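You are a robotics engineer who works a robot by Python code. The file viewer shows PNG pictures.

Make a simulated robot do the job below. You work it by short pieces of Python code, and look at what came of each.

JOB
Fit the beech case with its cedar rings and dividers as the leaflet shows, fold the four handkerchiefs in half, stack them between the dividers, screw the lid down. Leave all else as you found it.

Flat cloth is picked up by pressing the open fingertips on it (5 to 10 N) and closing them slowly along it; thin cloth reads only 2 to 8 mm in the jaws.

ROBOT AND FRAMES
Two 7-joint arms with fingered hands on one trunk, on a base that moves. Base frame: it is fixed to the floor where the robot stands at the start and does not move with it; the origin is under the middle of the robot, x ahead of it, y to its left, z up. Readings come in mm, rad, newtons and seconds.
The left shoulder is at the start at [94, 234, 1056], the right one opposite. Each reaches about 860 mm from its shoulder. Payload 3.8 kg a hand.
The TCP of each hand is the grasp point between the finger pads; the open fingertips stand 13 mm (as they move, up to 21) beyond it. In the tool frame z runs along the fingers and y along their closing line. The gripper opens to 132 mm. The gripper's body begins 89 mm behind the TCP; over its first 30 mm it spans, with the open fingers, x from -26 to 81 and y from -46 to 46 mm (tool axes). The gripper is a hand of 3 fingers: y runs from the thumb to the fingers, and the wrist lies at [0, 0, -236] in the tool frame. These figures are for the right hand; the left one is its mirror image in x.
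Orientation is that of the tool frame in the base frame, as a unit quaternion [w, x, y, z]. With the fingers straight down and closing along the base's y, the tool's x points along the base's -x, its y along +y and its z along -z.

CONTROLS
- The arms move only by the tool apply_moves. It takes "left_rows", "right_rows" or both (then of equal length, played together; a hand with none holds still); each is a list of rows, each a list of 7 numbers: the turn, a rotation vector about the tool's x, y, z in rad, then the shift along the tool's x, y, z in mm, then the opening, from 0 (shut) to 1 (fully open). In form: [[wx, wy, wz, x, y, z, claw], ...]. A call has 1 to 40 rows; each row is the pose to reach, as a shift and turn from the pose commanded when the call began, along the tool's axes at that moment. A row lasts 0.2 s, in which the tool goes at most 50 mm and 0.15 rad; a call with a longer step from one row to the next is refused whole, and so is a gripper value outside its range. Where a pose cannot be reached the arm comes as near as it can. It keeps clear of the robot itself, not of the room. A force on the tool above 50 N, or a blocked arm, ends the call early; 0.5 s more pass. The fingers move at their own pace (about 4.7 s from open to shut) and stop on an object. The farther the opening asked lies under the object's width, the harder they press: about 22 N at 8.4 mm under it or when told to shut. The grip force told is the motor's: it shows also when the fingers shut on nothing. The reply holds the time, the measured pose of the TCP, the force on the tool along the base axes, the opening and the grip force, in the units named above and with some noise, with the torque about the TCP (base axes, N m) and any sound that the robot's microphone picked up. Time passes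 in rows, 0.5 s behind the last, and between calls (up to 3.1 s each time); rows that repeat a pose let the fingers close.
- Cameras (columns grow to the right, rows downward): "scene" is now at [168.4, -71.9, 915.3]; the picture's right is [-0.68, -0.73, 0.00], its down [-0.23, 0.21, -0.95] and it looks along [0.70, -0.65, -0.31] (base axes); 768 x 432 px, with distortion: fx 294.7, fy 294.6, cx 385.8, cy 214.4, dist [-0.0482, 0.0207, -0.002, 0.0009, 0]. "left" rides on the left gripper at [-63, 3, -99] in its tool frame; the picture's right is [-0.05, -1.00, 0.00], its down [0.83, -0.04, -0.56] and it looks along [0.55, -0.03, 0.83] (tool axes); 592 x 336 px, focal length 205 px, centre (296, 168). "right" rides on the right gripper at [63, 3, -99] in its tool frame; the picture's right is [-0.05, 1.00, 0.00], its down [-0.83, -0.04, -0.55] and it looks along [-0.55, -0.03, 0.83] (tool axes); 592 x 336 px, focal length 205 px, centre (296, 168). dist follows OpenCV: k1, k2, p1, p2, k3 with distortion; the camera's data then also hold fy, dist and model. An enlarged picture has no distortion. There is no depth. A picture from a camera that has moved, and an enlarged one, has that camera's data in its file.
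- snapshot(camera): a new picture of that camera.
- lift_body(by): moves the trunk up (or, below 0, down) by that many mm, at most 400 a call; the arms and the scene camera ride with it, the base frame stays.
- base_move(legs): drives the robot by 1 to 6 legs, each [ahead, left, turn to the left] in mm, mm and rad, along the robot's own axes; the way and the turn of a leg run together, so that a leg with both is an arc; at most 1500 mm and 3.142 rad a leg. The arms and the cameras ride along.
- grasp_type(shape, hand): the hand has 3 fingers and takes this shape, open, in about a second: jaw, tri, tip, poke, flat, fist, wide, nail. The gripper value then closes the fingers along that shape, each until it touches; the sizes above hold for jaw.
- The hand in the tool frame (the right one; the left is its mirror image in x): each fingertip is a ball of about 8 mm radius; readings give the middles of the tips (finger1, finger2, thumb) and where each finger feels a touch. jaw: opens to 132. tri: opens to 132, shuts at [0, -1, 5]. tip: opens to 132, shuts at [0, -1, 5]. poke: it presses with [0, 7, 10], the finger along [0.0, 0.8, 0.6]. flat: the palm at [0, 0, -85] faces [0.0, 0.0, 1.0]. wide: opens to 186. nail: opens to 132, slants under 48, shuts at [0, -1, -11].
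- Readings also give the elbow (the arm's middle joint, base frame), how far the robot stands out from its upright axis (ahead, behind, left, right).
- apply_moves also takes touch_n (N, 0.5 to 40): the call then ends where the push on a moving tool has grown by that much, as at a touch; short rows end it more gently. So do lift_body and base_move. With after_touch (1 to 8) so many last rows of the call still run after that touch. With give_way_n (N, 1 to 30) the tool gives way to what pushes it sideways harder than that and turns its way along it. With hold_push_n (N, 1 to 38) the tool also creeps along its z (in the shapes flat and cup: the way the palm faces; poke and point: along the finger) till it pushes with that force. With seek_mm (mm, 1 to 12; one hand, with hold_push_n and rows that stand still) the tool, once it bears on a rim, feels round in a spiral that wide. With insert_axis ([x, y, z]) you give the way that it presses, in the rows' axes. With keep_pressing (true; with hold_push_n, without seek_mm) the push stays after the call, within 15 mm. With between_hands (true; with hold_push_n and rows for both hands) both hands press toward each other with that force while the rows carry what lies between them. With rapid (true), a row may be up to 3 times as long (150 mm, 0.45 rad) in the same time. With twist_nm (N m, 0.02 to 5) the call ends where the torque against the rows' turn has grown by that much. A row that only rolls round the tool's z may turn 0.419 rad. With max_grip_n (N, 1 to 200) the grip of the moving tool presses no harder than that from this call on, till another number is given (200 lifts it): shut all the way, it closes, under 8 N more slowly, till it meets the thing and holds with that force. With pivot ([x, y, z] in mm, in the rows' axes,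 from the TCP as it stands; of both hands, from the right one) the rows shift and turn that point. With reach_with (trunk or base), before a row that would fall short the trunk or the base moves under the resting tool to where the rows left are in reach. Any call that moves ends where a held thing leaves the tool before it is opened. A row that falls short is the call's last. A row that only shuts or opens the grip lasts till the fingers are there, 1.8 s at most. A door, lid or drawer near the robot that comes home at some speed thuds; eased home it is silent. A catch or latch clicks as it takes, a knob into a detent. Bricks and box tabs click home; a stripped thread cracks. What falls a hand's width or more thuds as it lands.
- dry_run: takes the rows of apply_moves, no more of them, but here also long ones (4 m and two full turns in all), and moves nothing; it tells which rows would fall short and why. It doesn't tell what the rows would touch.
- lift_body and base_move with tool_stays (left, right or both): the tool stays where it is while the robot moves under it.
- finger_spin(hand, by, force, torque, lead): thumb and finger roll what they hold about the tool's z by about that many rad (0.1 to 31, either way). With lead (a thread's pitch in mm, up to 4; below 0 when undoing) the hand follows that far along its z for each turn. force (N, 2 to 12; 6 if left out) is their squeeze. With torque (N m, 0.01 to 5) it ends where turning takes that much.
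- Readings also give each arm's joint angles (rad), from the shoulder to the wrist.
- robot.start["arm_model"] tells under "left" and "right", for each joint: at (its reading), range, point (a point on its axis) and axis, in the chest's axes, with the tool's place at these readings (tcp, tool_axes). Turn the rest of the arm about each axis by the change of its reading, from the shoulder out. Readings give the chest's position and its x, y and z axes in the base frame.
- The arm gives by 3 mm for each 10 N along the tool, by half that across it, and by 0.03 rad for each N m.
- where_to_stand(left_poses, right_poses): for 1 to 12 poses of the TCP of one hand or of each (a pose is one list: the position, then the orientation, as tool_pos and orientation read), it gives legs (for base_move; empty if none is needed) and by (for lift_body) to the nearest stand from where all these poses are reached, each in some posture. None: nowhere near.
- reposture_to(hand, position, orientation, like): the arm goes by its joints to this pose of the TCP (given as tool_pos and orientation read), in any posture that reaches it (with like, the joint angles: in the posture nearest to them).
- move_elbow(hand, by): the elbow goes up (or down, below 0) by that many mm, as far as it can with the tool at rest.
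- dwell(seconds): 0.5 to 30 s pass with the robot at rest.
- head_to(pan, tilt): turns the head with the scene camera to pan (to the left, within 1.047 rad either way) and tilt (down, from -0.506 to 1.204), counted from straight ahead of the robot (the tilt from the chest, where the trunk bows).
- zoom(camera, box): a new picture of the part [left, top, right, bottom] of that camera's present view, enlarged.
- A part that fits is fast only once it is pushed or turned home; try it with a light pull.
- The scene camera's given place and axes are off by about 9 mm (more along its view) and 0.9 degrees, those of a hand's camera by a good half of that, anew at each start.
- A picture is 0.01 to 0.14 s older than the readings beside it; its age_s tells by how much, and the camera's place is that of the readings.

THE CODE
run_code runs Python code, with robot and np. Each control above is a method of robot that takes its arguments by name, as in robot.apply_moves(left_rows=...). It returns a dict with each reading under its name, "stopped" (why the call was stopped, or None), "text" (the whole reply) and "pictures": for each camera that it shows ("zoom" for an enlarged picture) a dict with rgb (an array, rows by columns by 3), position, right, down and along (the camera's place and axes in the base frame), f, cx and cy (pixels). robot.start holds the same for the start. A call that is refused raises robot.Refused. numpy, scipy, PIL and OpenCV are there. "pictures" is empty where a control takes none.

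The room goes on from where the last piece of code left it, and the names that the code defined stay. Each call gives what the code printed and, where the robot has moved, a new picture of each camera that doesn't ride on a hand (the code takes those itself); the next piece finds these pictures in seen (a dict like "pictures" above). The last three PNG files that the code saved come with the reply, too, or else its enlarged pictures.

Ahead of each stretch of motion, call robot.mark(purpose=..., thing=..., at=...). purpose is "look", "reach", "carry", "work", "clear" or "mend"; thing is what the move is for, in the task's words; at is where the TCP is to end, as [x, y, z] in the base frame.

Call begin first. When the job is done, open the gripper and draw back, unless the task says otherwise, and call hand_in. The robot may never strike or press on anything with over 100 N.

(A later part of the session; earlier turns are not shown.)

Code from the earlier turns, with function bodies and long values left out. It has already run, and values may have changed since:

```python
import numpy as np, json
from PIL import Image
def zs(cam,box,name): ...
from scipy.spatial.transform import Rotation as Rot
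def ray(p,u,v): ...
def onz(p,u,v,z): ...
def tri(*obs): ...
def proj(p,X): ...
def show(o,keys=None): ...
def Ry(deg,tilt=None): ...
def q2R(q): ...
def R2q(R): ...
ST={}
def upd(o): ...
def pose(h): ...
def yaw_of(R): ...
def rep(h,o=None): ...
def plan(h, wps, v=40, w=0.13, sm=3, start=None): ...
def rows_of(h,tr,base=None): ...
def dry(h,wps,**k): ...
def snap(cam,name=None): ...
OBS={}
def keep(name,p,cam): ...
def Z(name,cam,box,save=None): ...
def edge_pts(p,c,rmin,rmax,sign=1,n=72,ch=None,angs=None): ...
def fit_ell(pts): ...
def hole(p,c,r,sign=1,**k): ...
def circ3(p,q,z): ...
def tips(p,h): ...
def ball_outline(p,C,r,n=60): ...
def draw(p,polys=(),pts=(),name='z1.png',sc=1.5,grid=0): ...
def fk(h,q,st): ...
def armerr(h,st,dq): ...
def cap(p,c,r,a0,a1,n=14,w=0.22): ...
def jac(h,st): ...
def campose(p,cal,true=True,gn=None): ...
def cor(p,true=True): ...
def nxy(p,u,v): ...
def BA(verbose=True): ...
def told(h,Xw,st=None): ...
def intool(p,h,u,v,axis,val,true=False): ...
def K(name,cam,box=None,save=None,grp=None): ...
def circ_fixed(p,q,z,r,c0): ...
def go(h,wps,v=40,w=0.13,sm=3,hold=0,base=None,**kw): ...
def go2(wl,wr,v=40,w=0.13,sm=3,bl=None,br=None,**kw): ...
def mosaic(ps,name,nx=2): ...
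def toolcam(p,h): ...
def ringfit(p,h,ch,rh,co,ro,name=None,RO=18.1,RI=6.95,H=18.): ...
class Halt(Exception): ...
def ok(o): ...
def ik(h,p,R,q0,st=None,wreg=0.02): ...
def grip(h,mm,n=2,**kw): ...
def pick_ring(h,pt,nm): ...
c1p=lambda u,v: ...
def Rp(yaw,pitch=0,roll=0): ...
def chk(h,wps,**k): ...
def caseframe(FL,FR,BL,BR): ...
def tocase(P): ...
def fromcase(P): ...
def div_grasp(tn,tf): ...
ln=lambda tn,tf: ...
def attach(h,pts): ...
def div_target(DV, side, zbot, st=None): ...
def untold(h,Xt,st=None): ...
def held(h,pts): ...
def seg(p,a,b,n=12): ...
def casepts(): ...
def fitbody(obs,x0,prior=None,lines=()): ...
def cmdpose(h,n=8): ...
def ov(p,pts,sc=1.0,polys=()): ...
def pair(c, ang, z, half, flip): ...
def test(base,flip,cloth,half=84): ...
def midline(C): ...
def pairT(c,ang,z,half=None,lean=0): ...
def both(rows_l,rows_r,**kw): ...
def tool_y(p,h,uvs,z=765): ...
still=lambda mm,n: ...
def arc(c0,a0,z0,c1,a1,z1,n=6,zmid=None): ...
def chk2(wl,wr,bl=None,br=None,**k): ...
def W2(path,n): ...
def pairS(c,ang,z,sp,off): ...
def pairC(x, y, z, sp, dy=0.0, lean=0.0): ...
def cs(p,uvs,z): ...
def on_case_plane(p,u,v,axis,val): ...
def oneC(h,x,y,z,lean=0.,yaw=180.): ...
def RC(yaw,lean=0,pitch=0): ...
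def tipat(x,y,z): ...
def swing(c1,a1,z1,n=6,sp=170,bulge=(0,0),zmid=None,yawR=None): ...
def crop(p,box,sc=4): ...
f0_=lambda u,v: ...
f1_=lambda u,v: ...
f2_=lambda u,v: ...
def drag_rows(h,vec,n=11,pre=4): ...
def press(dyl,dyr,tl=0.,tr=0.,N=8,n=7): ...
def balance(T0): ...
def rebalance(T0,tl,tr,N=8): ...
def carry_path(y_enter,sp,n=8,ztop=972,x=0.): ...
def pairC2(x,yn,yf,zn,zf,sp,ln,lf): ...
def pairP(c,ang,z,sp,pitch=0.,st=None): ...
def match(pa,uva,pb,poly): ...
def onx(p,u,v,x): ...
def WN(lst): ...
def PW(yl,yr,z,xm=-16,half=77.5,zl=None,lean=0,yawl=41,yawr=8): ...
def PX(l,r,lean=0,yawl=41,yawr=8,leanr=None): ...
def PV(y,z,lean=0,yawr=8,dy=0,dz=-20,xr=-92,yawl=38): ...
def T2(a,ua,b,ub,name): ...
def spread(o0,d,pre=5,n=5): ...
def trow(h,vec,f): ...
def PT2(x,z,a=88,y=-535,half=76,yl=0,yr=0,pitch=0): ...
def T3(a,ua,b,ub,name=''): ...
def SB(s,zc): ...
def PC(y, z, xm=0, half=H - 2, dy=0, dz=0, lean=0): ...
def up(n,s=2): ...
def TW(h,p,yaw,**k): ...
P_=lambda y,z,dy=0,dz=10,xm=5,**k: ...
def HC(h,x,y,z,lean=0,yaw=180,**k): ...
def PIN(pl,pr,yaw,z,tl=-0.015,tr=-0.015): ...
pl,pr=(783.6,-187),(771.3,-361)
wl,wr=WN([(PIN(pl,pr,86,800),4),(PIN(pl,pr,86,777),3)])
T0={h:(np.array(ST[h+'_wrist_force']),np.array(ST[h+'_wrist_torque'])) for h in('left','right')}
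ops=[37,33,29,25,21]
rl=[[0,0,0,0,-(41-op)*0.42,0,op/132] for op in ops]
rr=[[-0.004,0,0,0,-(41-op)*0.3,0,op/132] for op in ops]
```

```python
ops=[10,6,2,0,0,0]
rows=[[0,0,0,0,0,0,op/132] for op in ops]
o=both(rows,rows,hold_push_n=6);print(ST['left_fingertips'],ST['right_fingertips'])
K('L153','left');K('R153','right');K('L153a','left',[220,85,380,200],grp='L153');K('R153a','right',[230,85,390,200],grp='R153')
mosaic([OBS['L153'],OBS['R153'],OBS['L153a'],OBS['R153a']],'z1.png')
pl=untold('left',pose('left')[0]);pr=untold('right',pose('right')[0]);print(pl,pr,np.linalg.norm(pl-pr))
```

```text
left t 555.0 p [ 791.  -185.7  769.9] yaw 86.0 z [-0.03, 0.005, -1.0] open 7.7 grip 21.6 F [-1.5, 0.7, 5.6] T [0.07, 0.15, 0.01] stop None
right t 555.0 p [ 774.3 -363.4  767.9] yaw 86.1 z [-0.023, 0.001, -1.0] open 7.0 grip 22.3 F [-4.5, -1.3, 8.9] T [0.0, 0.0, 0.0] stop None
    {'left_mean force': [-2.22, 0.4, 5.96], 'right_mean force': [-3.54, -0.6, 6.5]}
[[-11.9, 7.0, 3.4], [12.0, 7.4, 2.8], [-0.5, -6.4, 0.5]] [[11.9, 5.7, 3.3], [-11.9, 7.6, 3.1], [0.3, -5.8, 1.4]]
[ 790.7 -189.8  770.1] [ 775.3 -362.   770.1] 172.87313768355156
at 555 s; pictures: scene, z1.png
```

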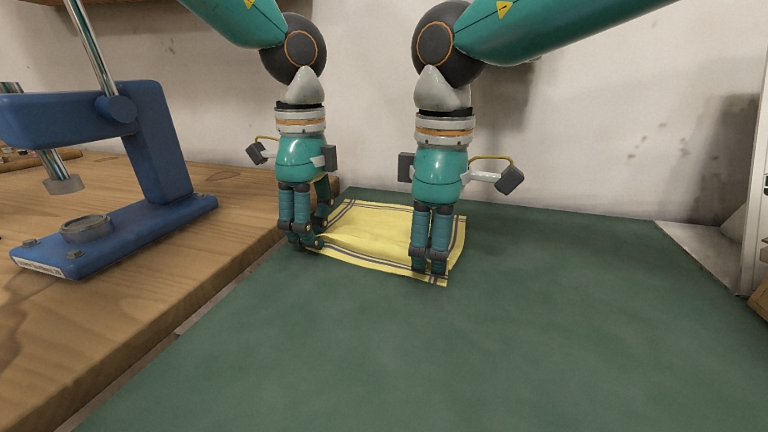

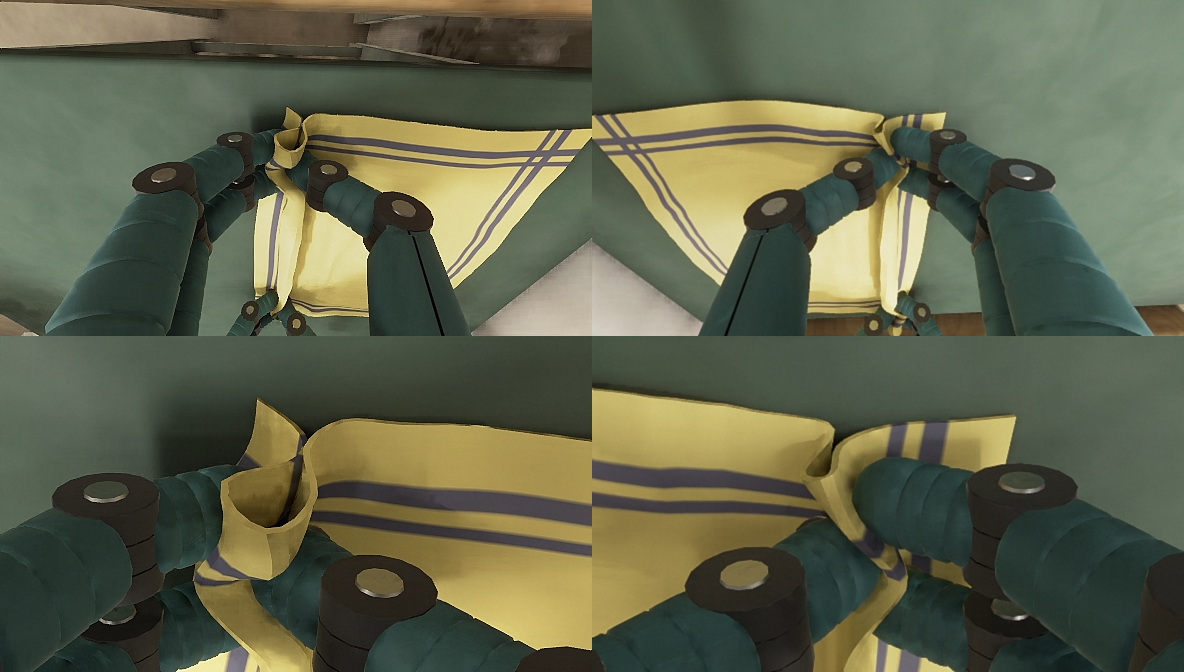

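```python
robot.mark(purpose='carry',thing='yellow handkerchief',at=[566,-748,1050])
HY=83.5
lst=[(PT2(772,790,a=85,y=-275,half=85,yl=1,yr=1),2),(PT2(725,880,a=86,y=-280,half=84),4),(PT2(680,1030,a=98,y=-330,half=HY),6),(PT2(660,1055,a=138,y=-450,half=HY),8),(PT2(650,1050,a=175.3,y=-560,half=HY),8)]
wl,wr=WN(lst)
chk2(wl,wr);o=ok(go2(wl,wr,sm=4))
K('L154','left');K('R154','right')
o=upd(robot.head_to(pan=-0.65,tilt=0.7))
o=ok(upd(robot.base_move(legs=[[4,-194,0]])));print(ST['robot x, y, heading']);rep('left');rep('right')
K('L155','left');K('R155','right');K('S155','scene');draw(OBS['L155'],name='z1.png',sc=2,grid=50);draw(OBS['R155'],name='z2.png',sc=2,grid=50)
```

```text
left t 561.9 p [ 570.2 -549.6 1047.3] yaw 175.2 z [-0.0, -0.004, -1.0] open 7.3 grip 21.4 F [1.0, -0.5, -0.5] T [0.05, 0.1, 0.01] stop None
right t 561.9 p [ 735.  -569.5 1044.1] yaw 175.2 z [-0.0, -0.002, -1.0] open 5.2 grip 22.4 F [-0.9, 0.4, -0.2] T [-0.05, -0.09, -0.01] stop None
[267.8, -595.9, -0.0]
left t 565.9 p [ 574.5 -740.5 1047.2] yaw 175.2 z [-0.0, -0.004, -1.0] open 7.3 grip 21.7 F [0.8, -0.4, -0.1] T [0.03, 0.07, 0.01] stop None
right t 565.9 p [ 738.9 -760.4 1044.1] yaw 175.2 z [-0.0, -0.002, -1.0] open 5.2 grip 22.1 F [-0.6, -0.5, -0.1] T [0.11, -0.05, -0.01] stop None
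at 566 s; pictures: scene, z1.png, z2.png
```

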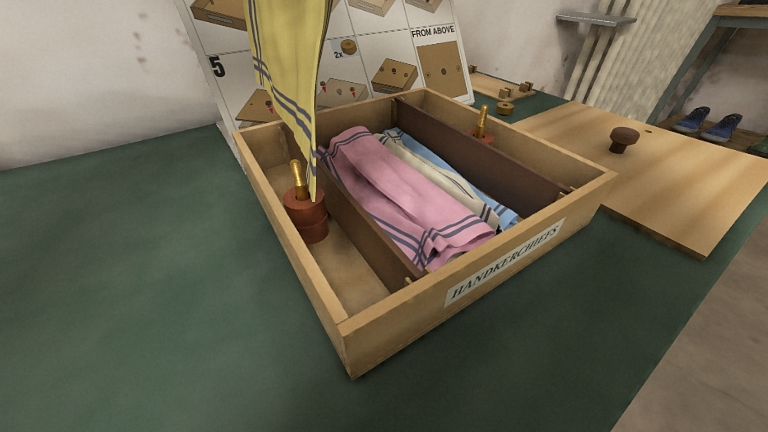

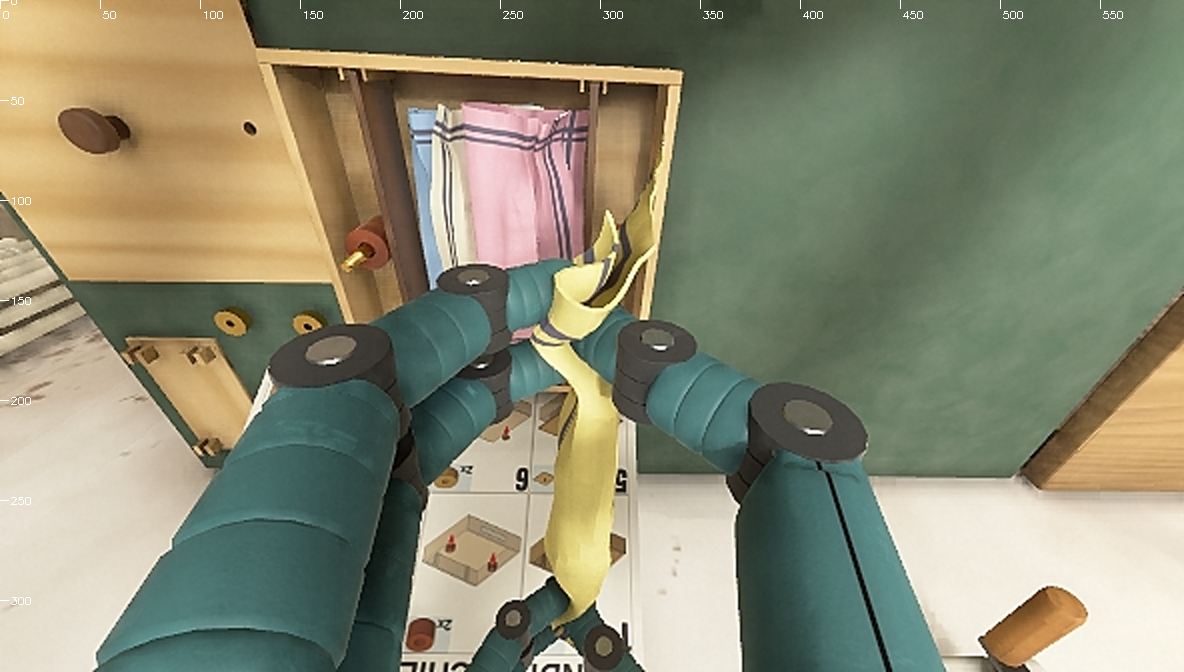

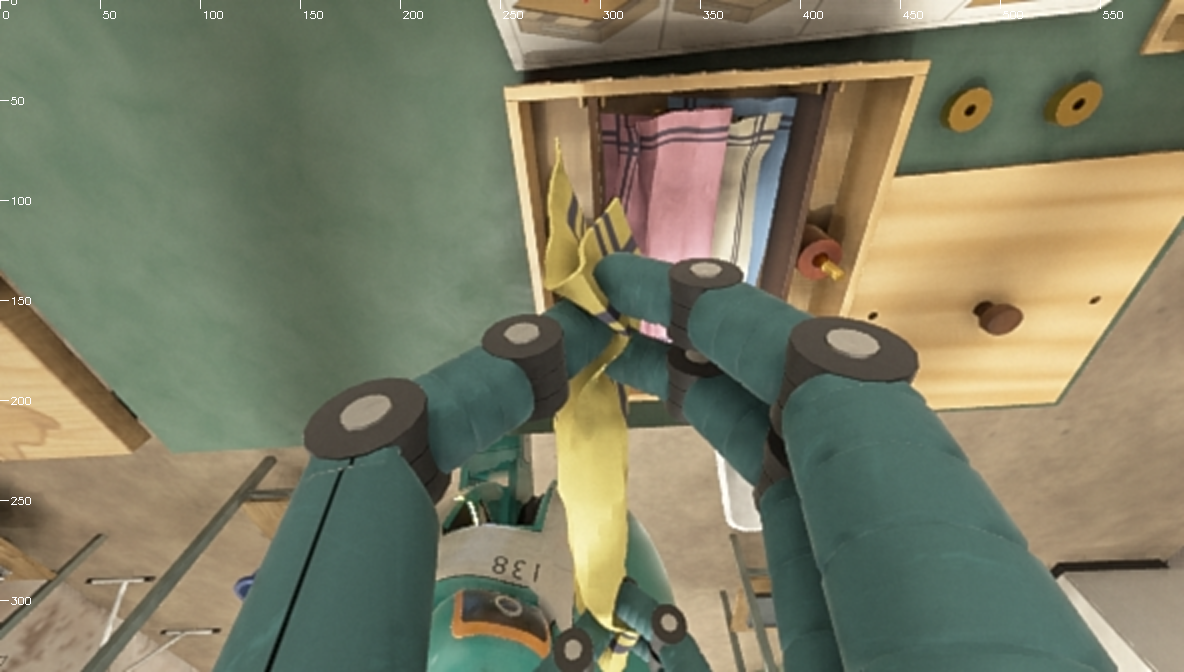

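```python
K('L155a','left',[265,50,365,170],grp='L155');K('R155a','right',[250,55,350,175],grp='R155');K('S155a','scene',[220,0,400,215],grp='S155',save='z2.png')
mosaic([OBS['L155a'],OBS['R155a']],'z1.png')
q=cor(OBS['L155']);print([np.round(proj(q,x),1) for x in casepts()])
q=cor(OBS['R155']);print([np.round(proj(q,x),1) for x in casepts()])
print(tocase(untold('left',pose('left')[0])),tocase(untold('right',pose('right')[0])))
```

```text
[array([340.2,  34.5]), array([123.7,  22.7]), array([317.8, 196.9]), array([181.7, 192.2]), array([309.6, 139. ]), array([170.7, 133.2]), array([290.6, 175.1]), array([217.8, 172.4])]
[array([273.2, 201. ]), array([408.9, 196. ]), array([248.5,  43.1]), array([462.8,  29. ]), array([279.9, 144.5]), array([418., 138.]), array([293.1,  49.5]), array([397.4,  42.8])]
[ -79.5   80.4 1045.8] [  89.    76.5 1046.1]
at 568 s; pictures: z2.png, z1.png
```

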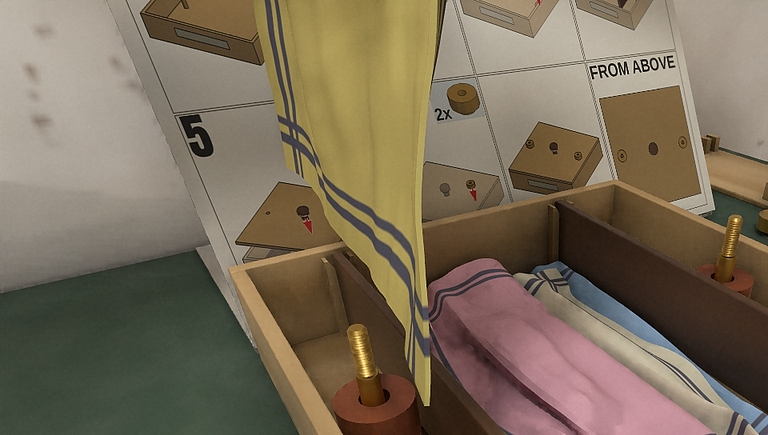

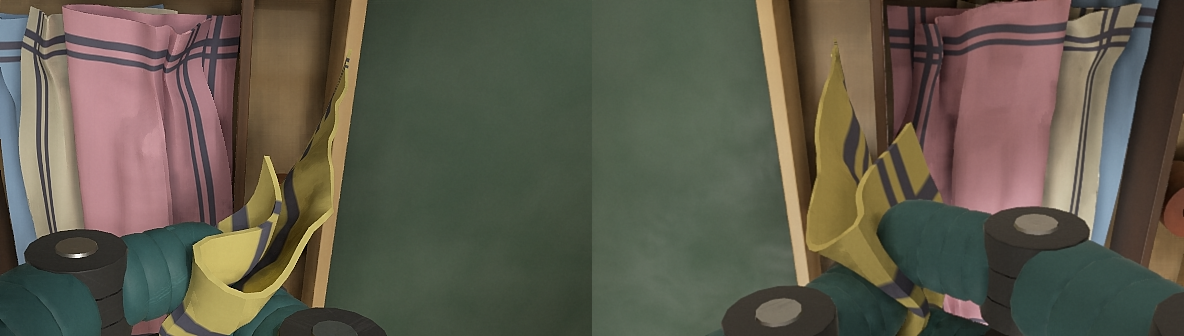

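```python
T2(OBS['L155a'],(349,50),OBS['S155a'],(428,405),'B');T2(OBS['R155a'],(835-592,41),OBS['S155a'],(288,170),'A');
# held corners, from the two hand cameras
K('L155b','left',[240,265,340,336],grp='L155');K('R155b','right',[255,265,355,336],grp='R155');mosaic([OBS['L155b'],OBS['R155b']],'z1.png')
```

```text
B [-108.9  123.1  884.1] [0.9, 0.9]
A [113.2  95.5 874.7] [2.4, 2.4]
at 568 s; pictures: z1.png
```

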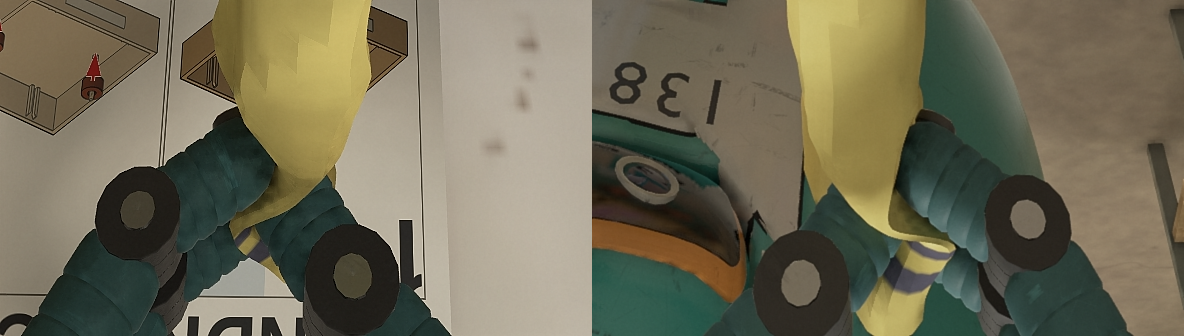

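```python
robot.mark(purpose='carry',thing='yellow handkerchief',at=[float(v) for v in fromcase([-80,-92,1000])])
Y_=lambda y,z,dy=0,dz=4,xm=3,**k: PC(y,z,xm=xm,half=HY-0.5,dy=dy,dz=dz,**k)
wl,wr=WN([(Y_(-10,1040,dy=8,lean=8),4),(Y_(-83,1002,dy=20,lean=18),5)])
chk2(wl,wr);o=ok(go2(wl,wr,sm=4))
K('L156','left');K('R156','right');K('S156','scene');K('S156a','scene',[330,20,560,230],grp='S156',save='z3.png');draw(OBS['L156'],name='z1.png',sc=2,grid=50);draw(OBS['R156'],name='z2.png',sc=2,grid=50)
```

```text
left t 570.4 p [ 561.3 -915.2 1001.1] yaw 175.1 z [-0.023, -0.307, -0.951] open 7.0 grip 22.0 F [0.8, -0.4, -0.4] T [0.02, 0.1, -0.02] stop None
right t 570.4 p [ 722.9 -910.7 1001.3] yaw 175.2 z [-0.023, -0.306, -0.952] open 5.2 grip 22.3 F [-0.7, 0.1, -0.4] T [-0.03, -0.09, 0.02] stop None
at 571 s; pictures: scene, z3.png, z1.png, z2.png
```

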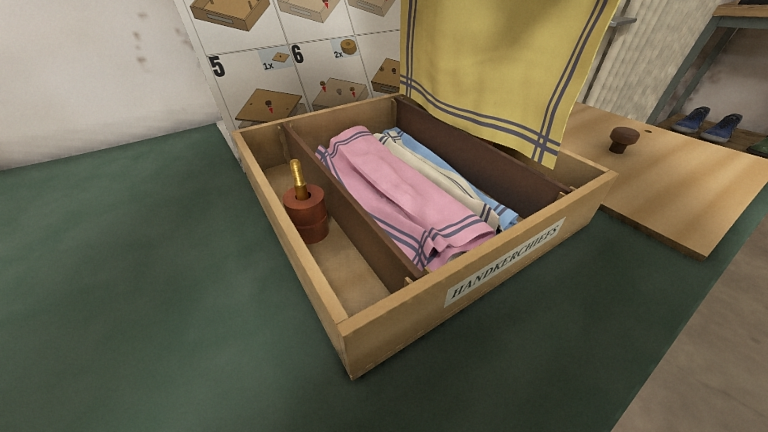

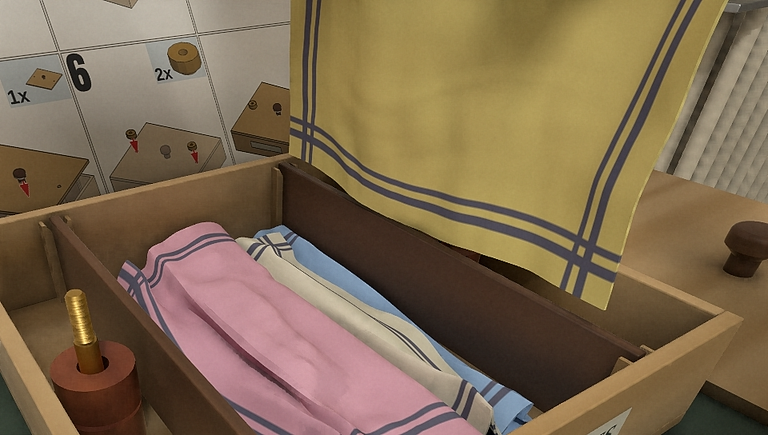

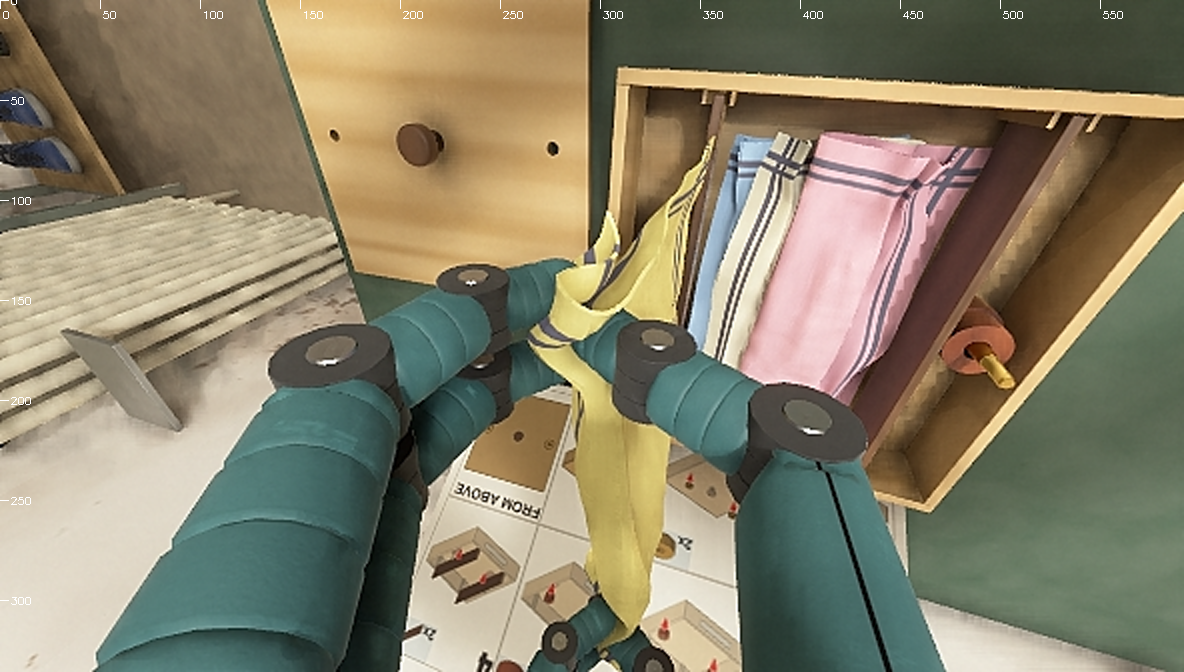

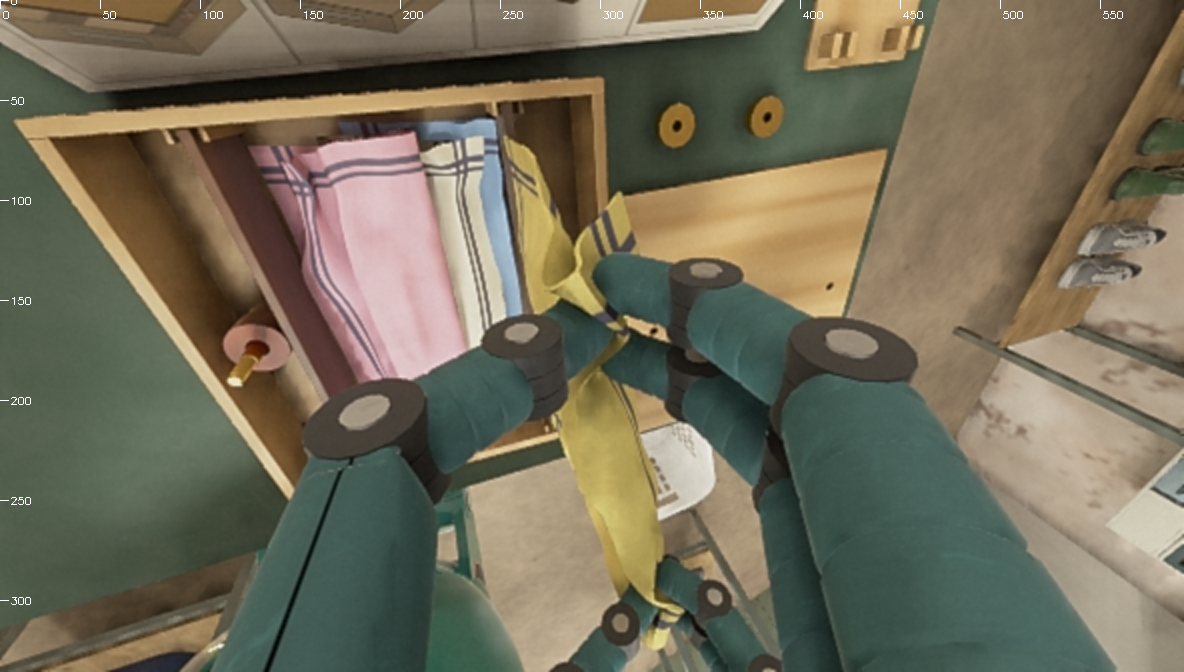

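```python
T2(OBS['L156'],(358,67),OBS['S156a'],(606,310),'B');T2(OBS['R156'],(252,68),OBS['S156a'],(289,155),'A')
print(tocase(onz(cor(OBS['L156']),360,46,820)),tocase(onz(cor(OBS['R156']),251,51,820)))
for uv in [(350,190),(430,232),(520,265)]: print(tocase(onz(cor(OBS['S156a']),*uv,831)))
```

```text
B [-111.4  -74.7  833.9] [0.3, 0.3]
A [115.6 -75.7 831.4] [1.5, 1.5]
[-130.2  -77.3  820. ] [131. -80. 820.]
[ 49.3 -71.2 831. ]
[-15.9 -70.8 831. ]
[-64.1 -81.2 831. ]
at 571 s; pictures: none, as the robot has not moved
```

```python
robot.mark(purpose='work',thing='yellow handkerchief',at=[float(v) for v in fromcase([-80,30,866])])
wl,wr=WN([(Y_(-69,994,dy=20,lean=18),2),(Y_(-68,957,dy=20,lean=18),3),(Y_(-56,934,dy=18,lean=16),2),(Y_(-26,904,dy=14,lean=12),2),(Y_(4,881,dy=10,lean=6),2),(Y_(28,868,dy=8,lean=0),2)])
chk2(wl,wr);o=ok(go2(wl,wr,sm=2))
K('L157','left');K('R157','right');K('S157','scene',[300,90,560,280]);draw(OBS['L157'],name='z1.png',sc=2,grid=50);draw(OBS['R157'],name='z2.png',sc=2,grid=50);Image.fromarray(OBS['S157']['rgb']).save('z3.png')
```

```text
left t 574.0 p [ 570.1 -796.5  868.1] yaw 175.5 z [-0.002, 0.0, -1.0] open 7.0 grip 22.8 F [0.7, -0.7, -0.4] T [0.09, 0.1, 0.02] stop None
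right t 574.0 p [ 730.  -804.3  868.3] yaw 175.3 z [-0.0, -0.006, -1.0] open 4.9 grip 21.9 F [-0.4, -0.2, -0.2] T [0.06, -0.06, -0.01] stop None
at 574 s; pictures: scene, z1.png, z2.png, z3.png
```

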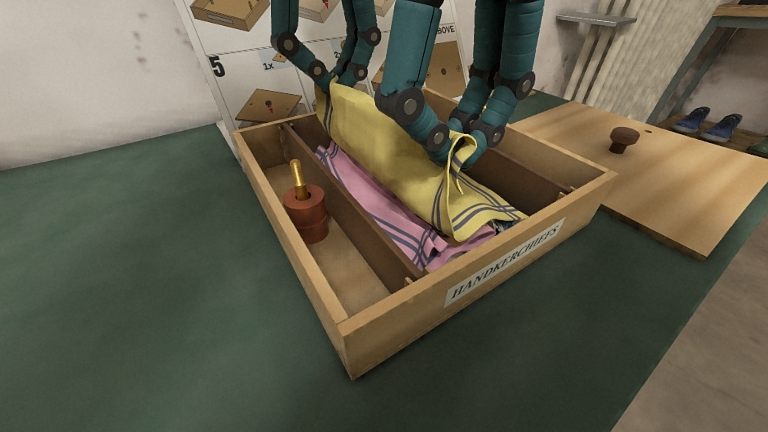

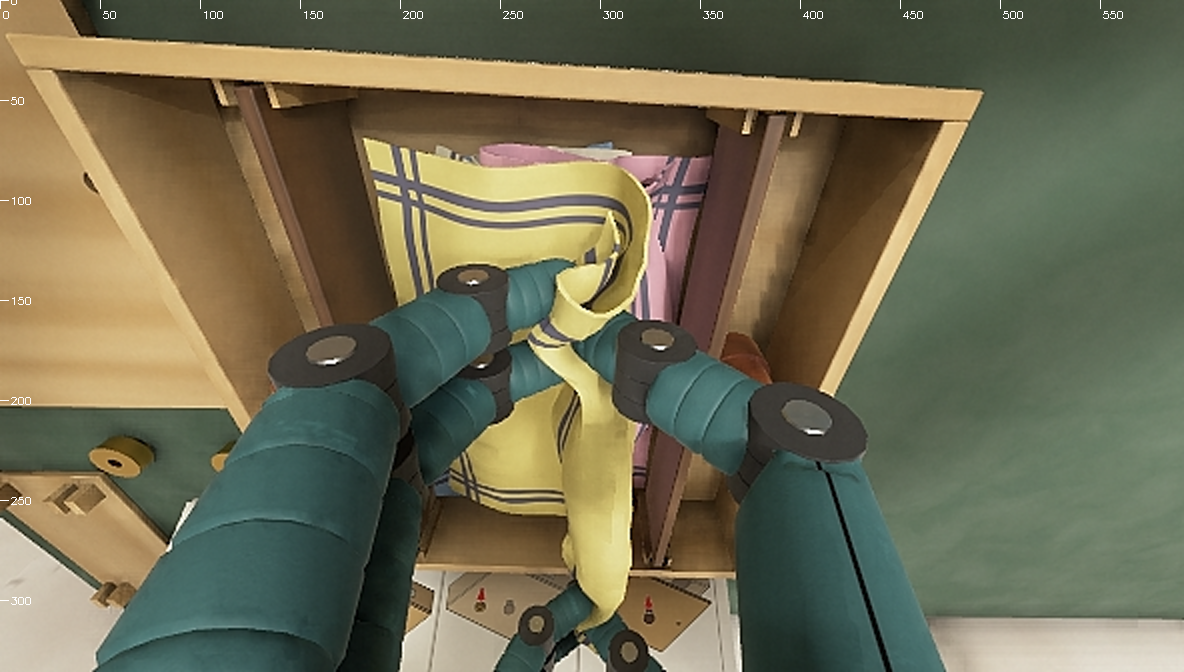

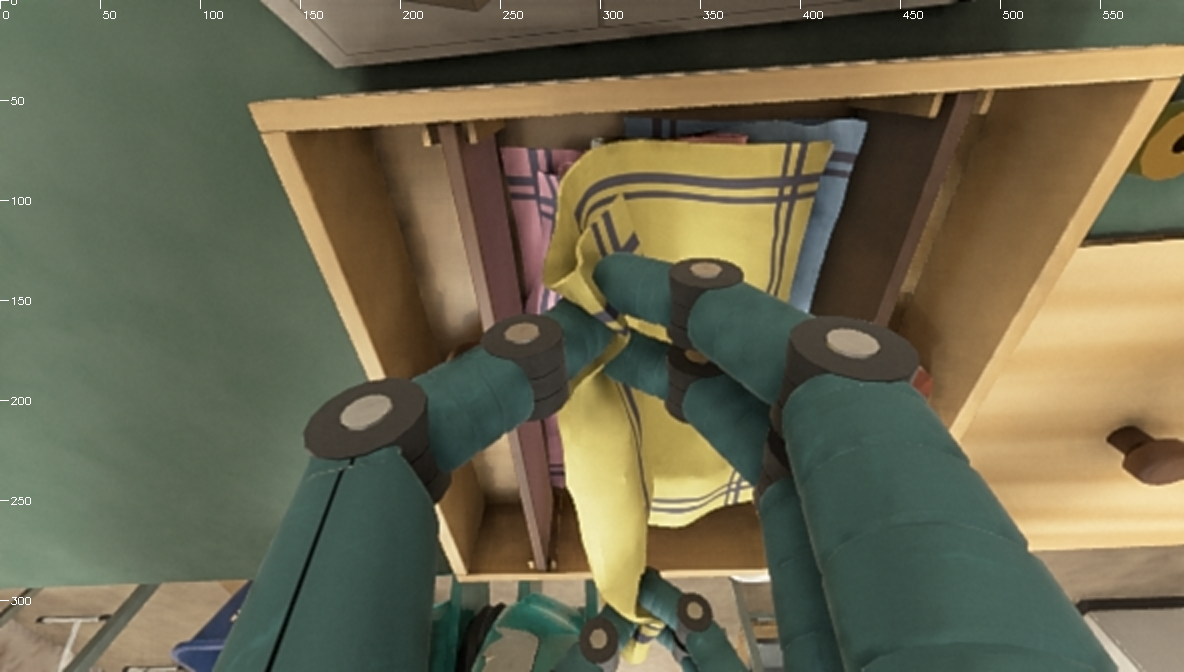

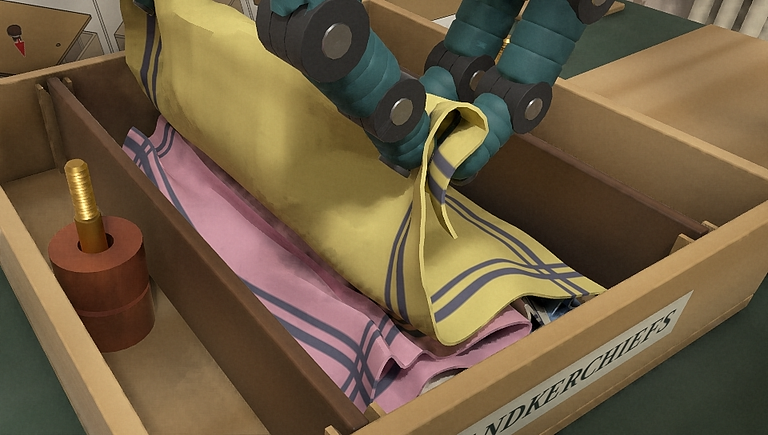

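```python
L,R,S=OBS['L157'],OBS['R157'],OBS['S157']
T2(L,(181.5,69),S,(607,290),'B');T2(R,(416.5,71),L,(224,247),'A');T2(L,(305,105),S,(456,238),'C held near');T2(L,(310,83),S,(443,343),'near bend')
K('L157b','left',[260,240,350,336],grp='L157');K('R157a','right',[255,60,355,160],grp='R157');mosaic([OBS['L157b'],OBS['R157a']],'z1.png')
T2(R,(312,96),L,(284,280),'D held far?')
print(tocase(untold('left',pose('left')[0])),tocase(untold('right',pose('right')[0])))
```

```text
B [-113.3  -61.6  788.1] [0.5, 0.5]
A [112.9 -63.  784.4] [1.2, 1.2]
C held near [-108.4   31.4  849.7] [0.4, 0.4]
near bend [-114.    35.4  813.3] [1.6, 1.6]
D held far? [109.1  22.4 829.5] [1.0, 1.0]
[-79.8  24.7 866.6] [ 84.7  32.2 870.2]
at 574 s; pictures: z1.png
```

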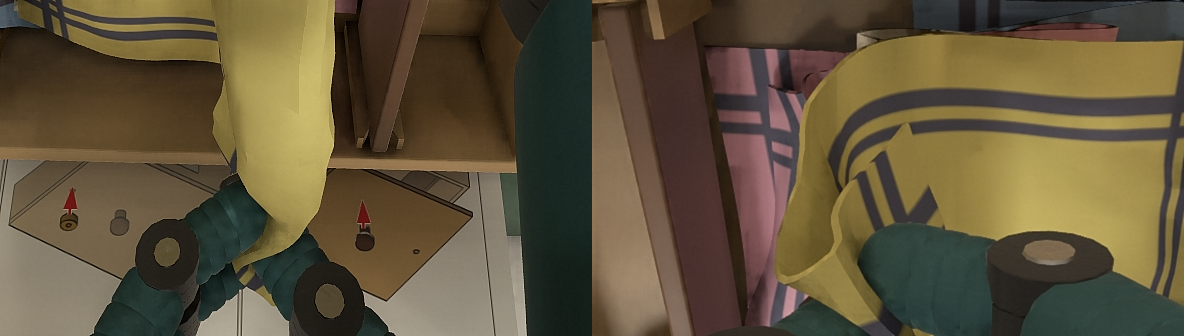

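```python
robot.mark(purpose='work',thing='yellow handkerchief',at=[float(v) for v in fromcase([-80,-44,824])])
wl,wr=WN([(Y_(38,857,dy=6,dz=4,lean=-4),2),(Y_(5,842,dy=4,dz=6,lean=2),3),(Y_(-42,828,dy=4,dz=9,lean=16),4)])
chk2(wl,wr);o=ok(go2(wl,wr,sm=2))
K('L158','left');K('R158','right');K('S158','scene',[300,90,560,280]);draw(OBS['L158'],name='z1.png',sc=2,grid=50);draw(OBS['R158'],name='z2.png',sc=2,grid=50);Image.fromarray(OBS['S158']['rgb']).save('z3.png')
```

```text
left t 577.4 p [ 563.8 -864.9  824.5] yaw 175.0 z [-0.02, -0.275, -0.961] open 7.0 grip 21.9 F [0.8, -0.4, -0.3] T [0.02, 0.12, -0.02] stop None
right t 577.4 p [ 725.  -875.4  831. ] yaw 175.5 z [-0.025, -0.271, -0.962] open 4.9 grip 22.0 F [-0.5, -0.1, -0.5] T [0.01, -0.06, 0.01] stop None
at 577 s; pictures: scene, z1.png, z2.png, z3.png
```

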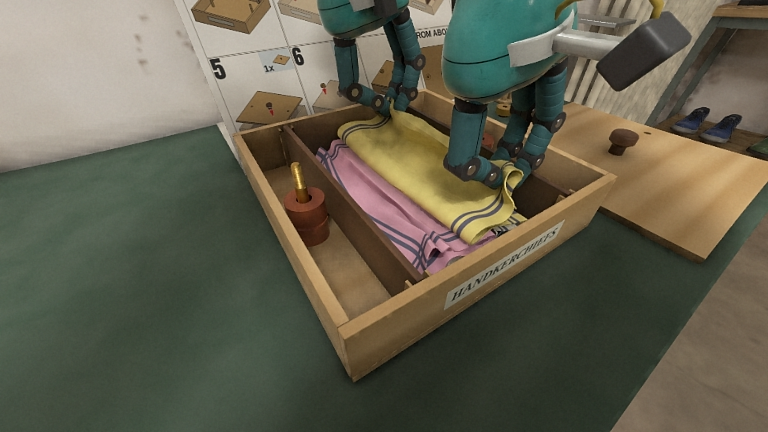

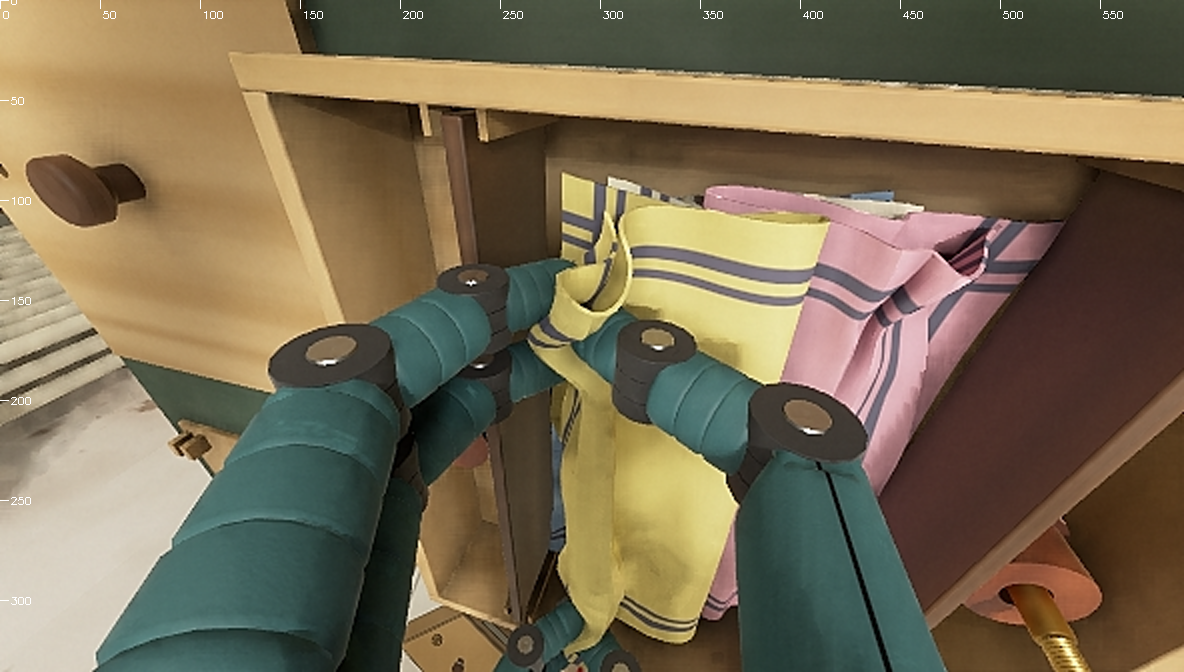

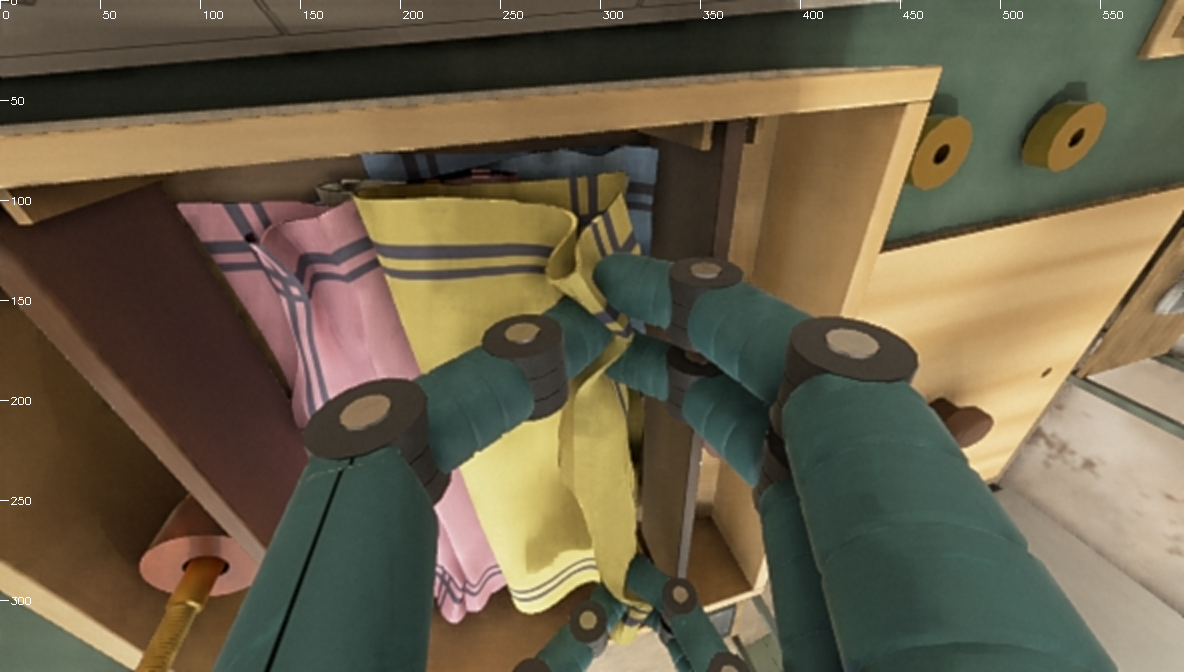

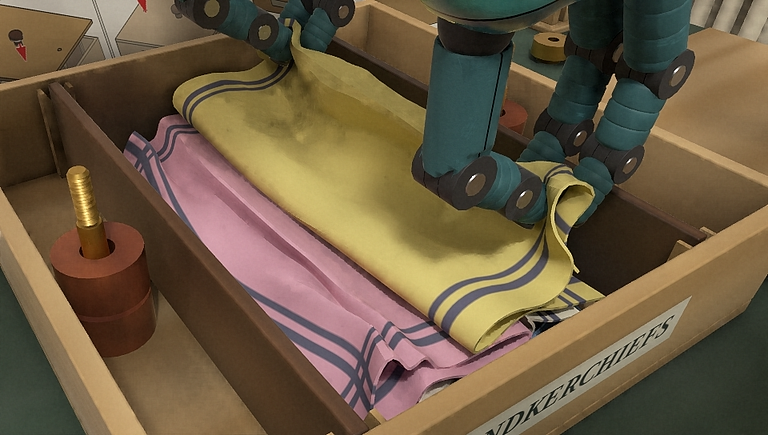

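```python
L,R,S=OBS['L158'],OBS['R158'],OBS['S158']
T2(L,(281,86),S,(604,296),'B');T2(L,(305,105),S,(578,271),'C held near');T2(L,(415,109),S,(475,348),'near crease');T2(R,(177,98),S,(174,100),'far crease')
print('A',tocase(onz(cor(R),313,86,784.4)))
for z in (790,800,810): print('D',tocase(onz(cor(R),312,96,z)))
K('L158b','left',[250,180,350,336],grp='L158');K('R158a','right',[255,70,355,160],grp='R158');K('R158b','right',[265,175,365,300],grp='R158');K('L158a','left',[255,80,355,180],grp='L158');mosaic([OBS['L158a'],OBS['R158a'],OBS['L158b'],OBS['R158b']],'z1.png')
```

```text
B [-113.3  -61.8  787.5] [0.0, 0.0]
C held near [-109.6  -41.2  807.6] [0.1, 0.1]
near crease [-112.2   13.4  798.9] [0.3, 0.3]
far crease [119.7  17.2 799.5] [1.4, 1.4]
A [113.7 -65.2 784.4]
D [108.7 -62.5 790. ]
D [111.4 -59.1 800. ]
D [114.1 -55.7 810. ]
at 577 s; pictures: z1.png
```

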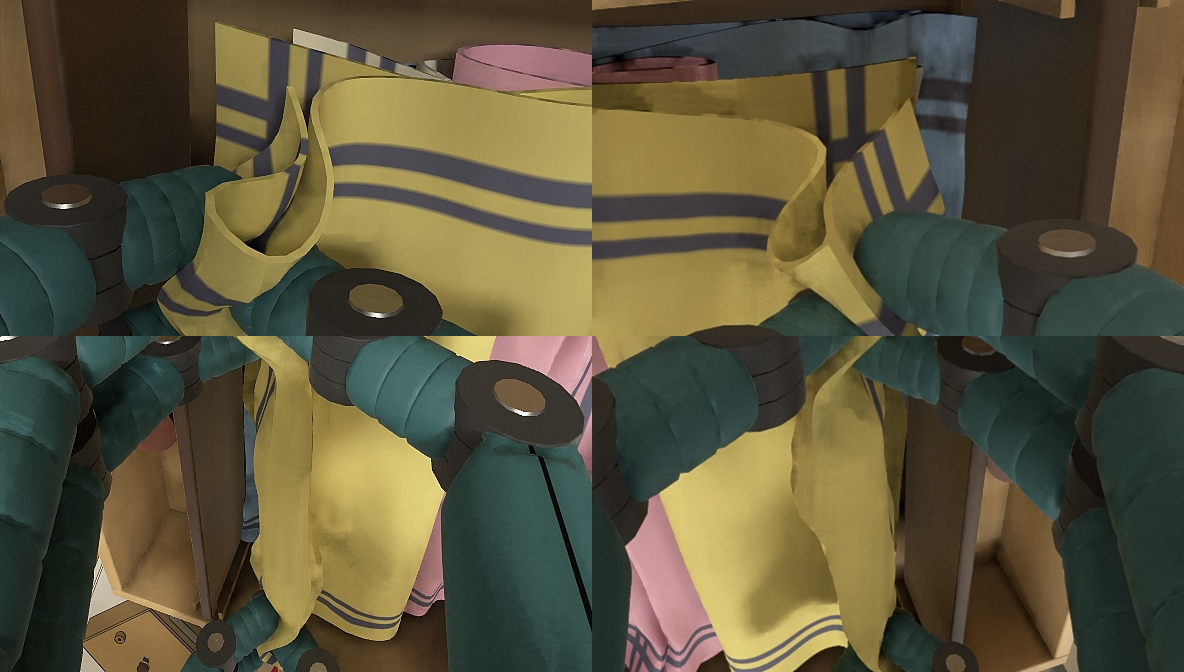

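```python
robot.mark(purpose='work',thing='yellow handkerchief',at=[float(v) for v in fromcase([-80,-49,808])])
wl=[HC('left',-80,-51,818,20,n=2),HC('left',-80,-49,808,20,n=3)]
wr=[HC('right',86,-44,821,20,n=2),HC('right',86,-35,813,18,n=3)]
o=ok(go2(wl,wr,sm=1))
K('L159','left');K('R159','right');K('S159','scene',[300,90,560,280]);K('L159a','left',[235,70,375,180],grp='L159');K('R159a','right',[235,65,375,175],grp='R159')
mosaic([OBS['L159'],OBS['R159'],OBS['L159a'],OBS['R159a']],'z1.png');Image.fromarray(OBS['S159']['rgb']).save('z3.png')
```

```text
left t 579.2 p [ 564.6 -870.   809.8] yaw 175.6 z [-0.033, -0.342, -0.939] open 7.0 grip 22.2 F [0.7, -0.5, -0.3] T [0.02, 0.09, -0.01] stop None
right t 579.2 p [ 725.8 -871.4  810.6] yaw 175.1 z [-0.031, -0.305, -0.952] open 4.9 grip 22.3 F [-0.7, -0.3, -0.4] T [0.03, -0.09, 0.02] stop None
at 579 s; pictures: scene, z1.png, z3.png
```

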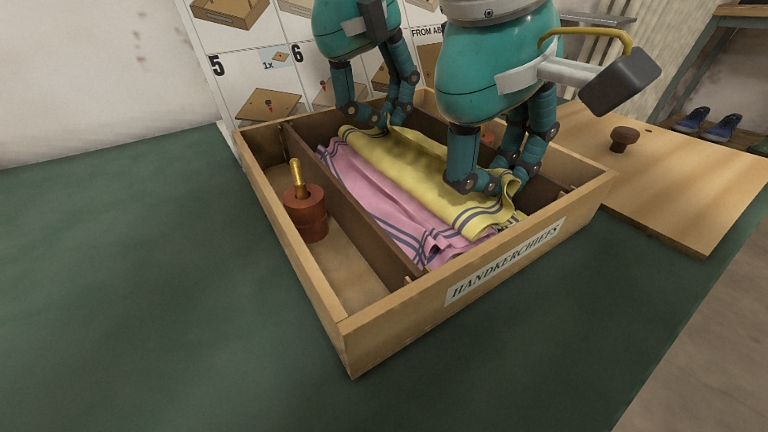

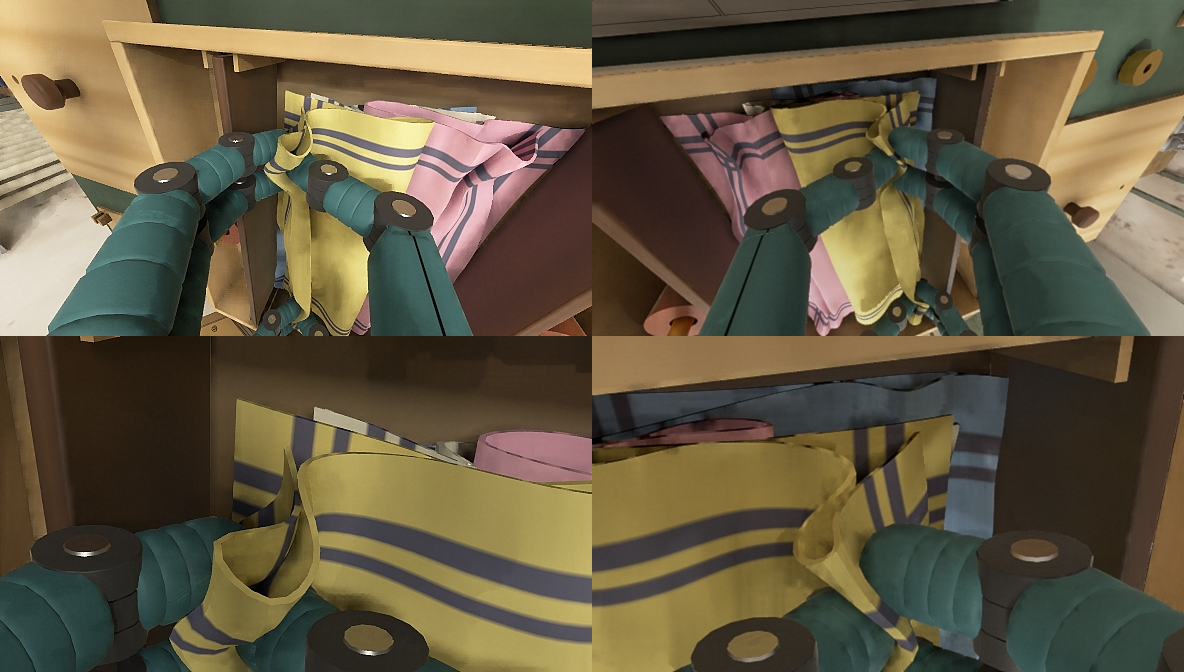

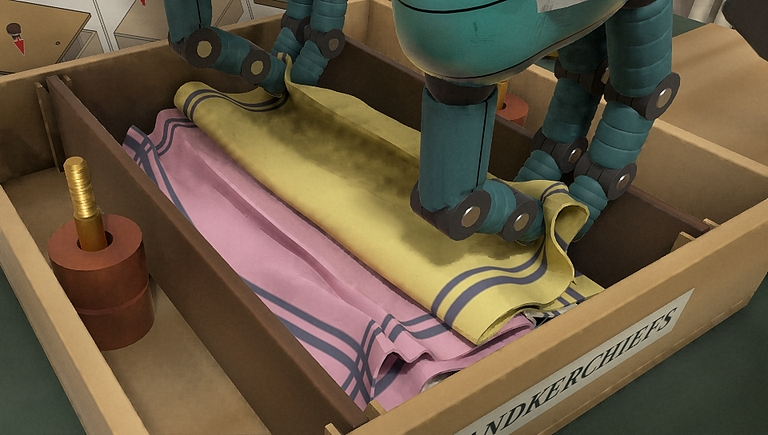

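```python
robot.mark(purpose='clear',thing='yellow handkerchief',at=[float(v) for v in fromcase([-80,-36,814])])
ops=[10,15,20,25,28]
wl=[HC('left',-80,-49+12*(k+1)/5,808+6*(k+1)/5,20-14*(k+1)/5,n=1,o=op) for k,op in enumerate(ops)]
wr=[HC('right',86,-35+9*(k+1)/5,813+3*(k+1)/5,18-12*(k+1)/5,n=1,o=op) for k,op in enumerate(ops)]
o=go2(wl,wr,sm=1)
K('L160','left');K('R160','right');K('S160','scene',[300,90,560,280]);K('L160a','left',[235,70,405,180],grp='L160');K('R160a','right',[205,65,375,175],grp='R160')
mosaic([OBS['L160'],OBS['R160'],OBS['L160a'],OBS['R160a']],'z1.png');Image.fromarray(OBS['S160']['rgb']).save('z3.png')
```

```text
left t 581.6 p [ 564.8 -857.9  816.4] yaw 175.1 z [-0.007, -0.106, -0.994] open 28.0 grip 0.2 F [0.7, 1.2, 2.1] T [-0.05, 0.09, 0.01] stop None
right t 581.6 p [ 725.4 -862.9  813.8] yaw 175.3 z [-0.005, -0.11, -0.994] open 26.2 grip 0.1 F [-0.7, 0.1, 0.1] T [-0.01, -0.12, 0.02] stop None
    {'left_touch': [[-11.0, 39.5, -1.3], [11.5, 39.7, -1.0], None]}
at 582 s; pictures: scene, z1.png, z3.png
```

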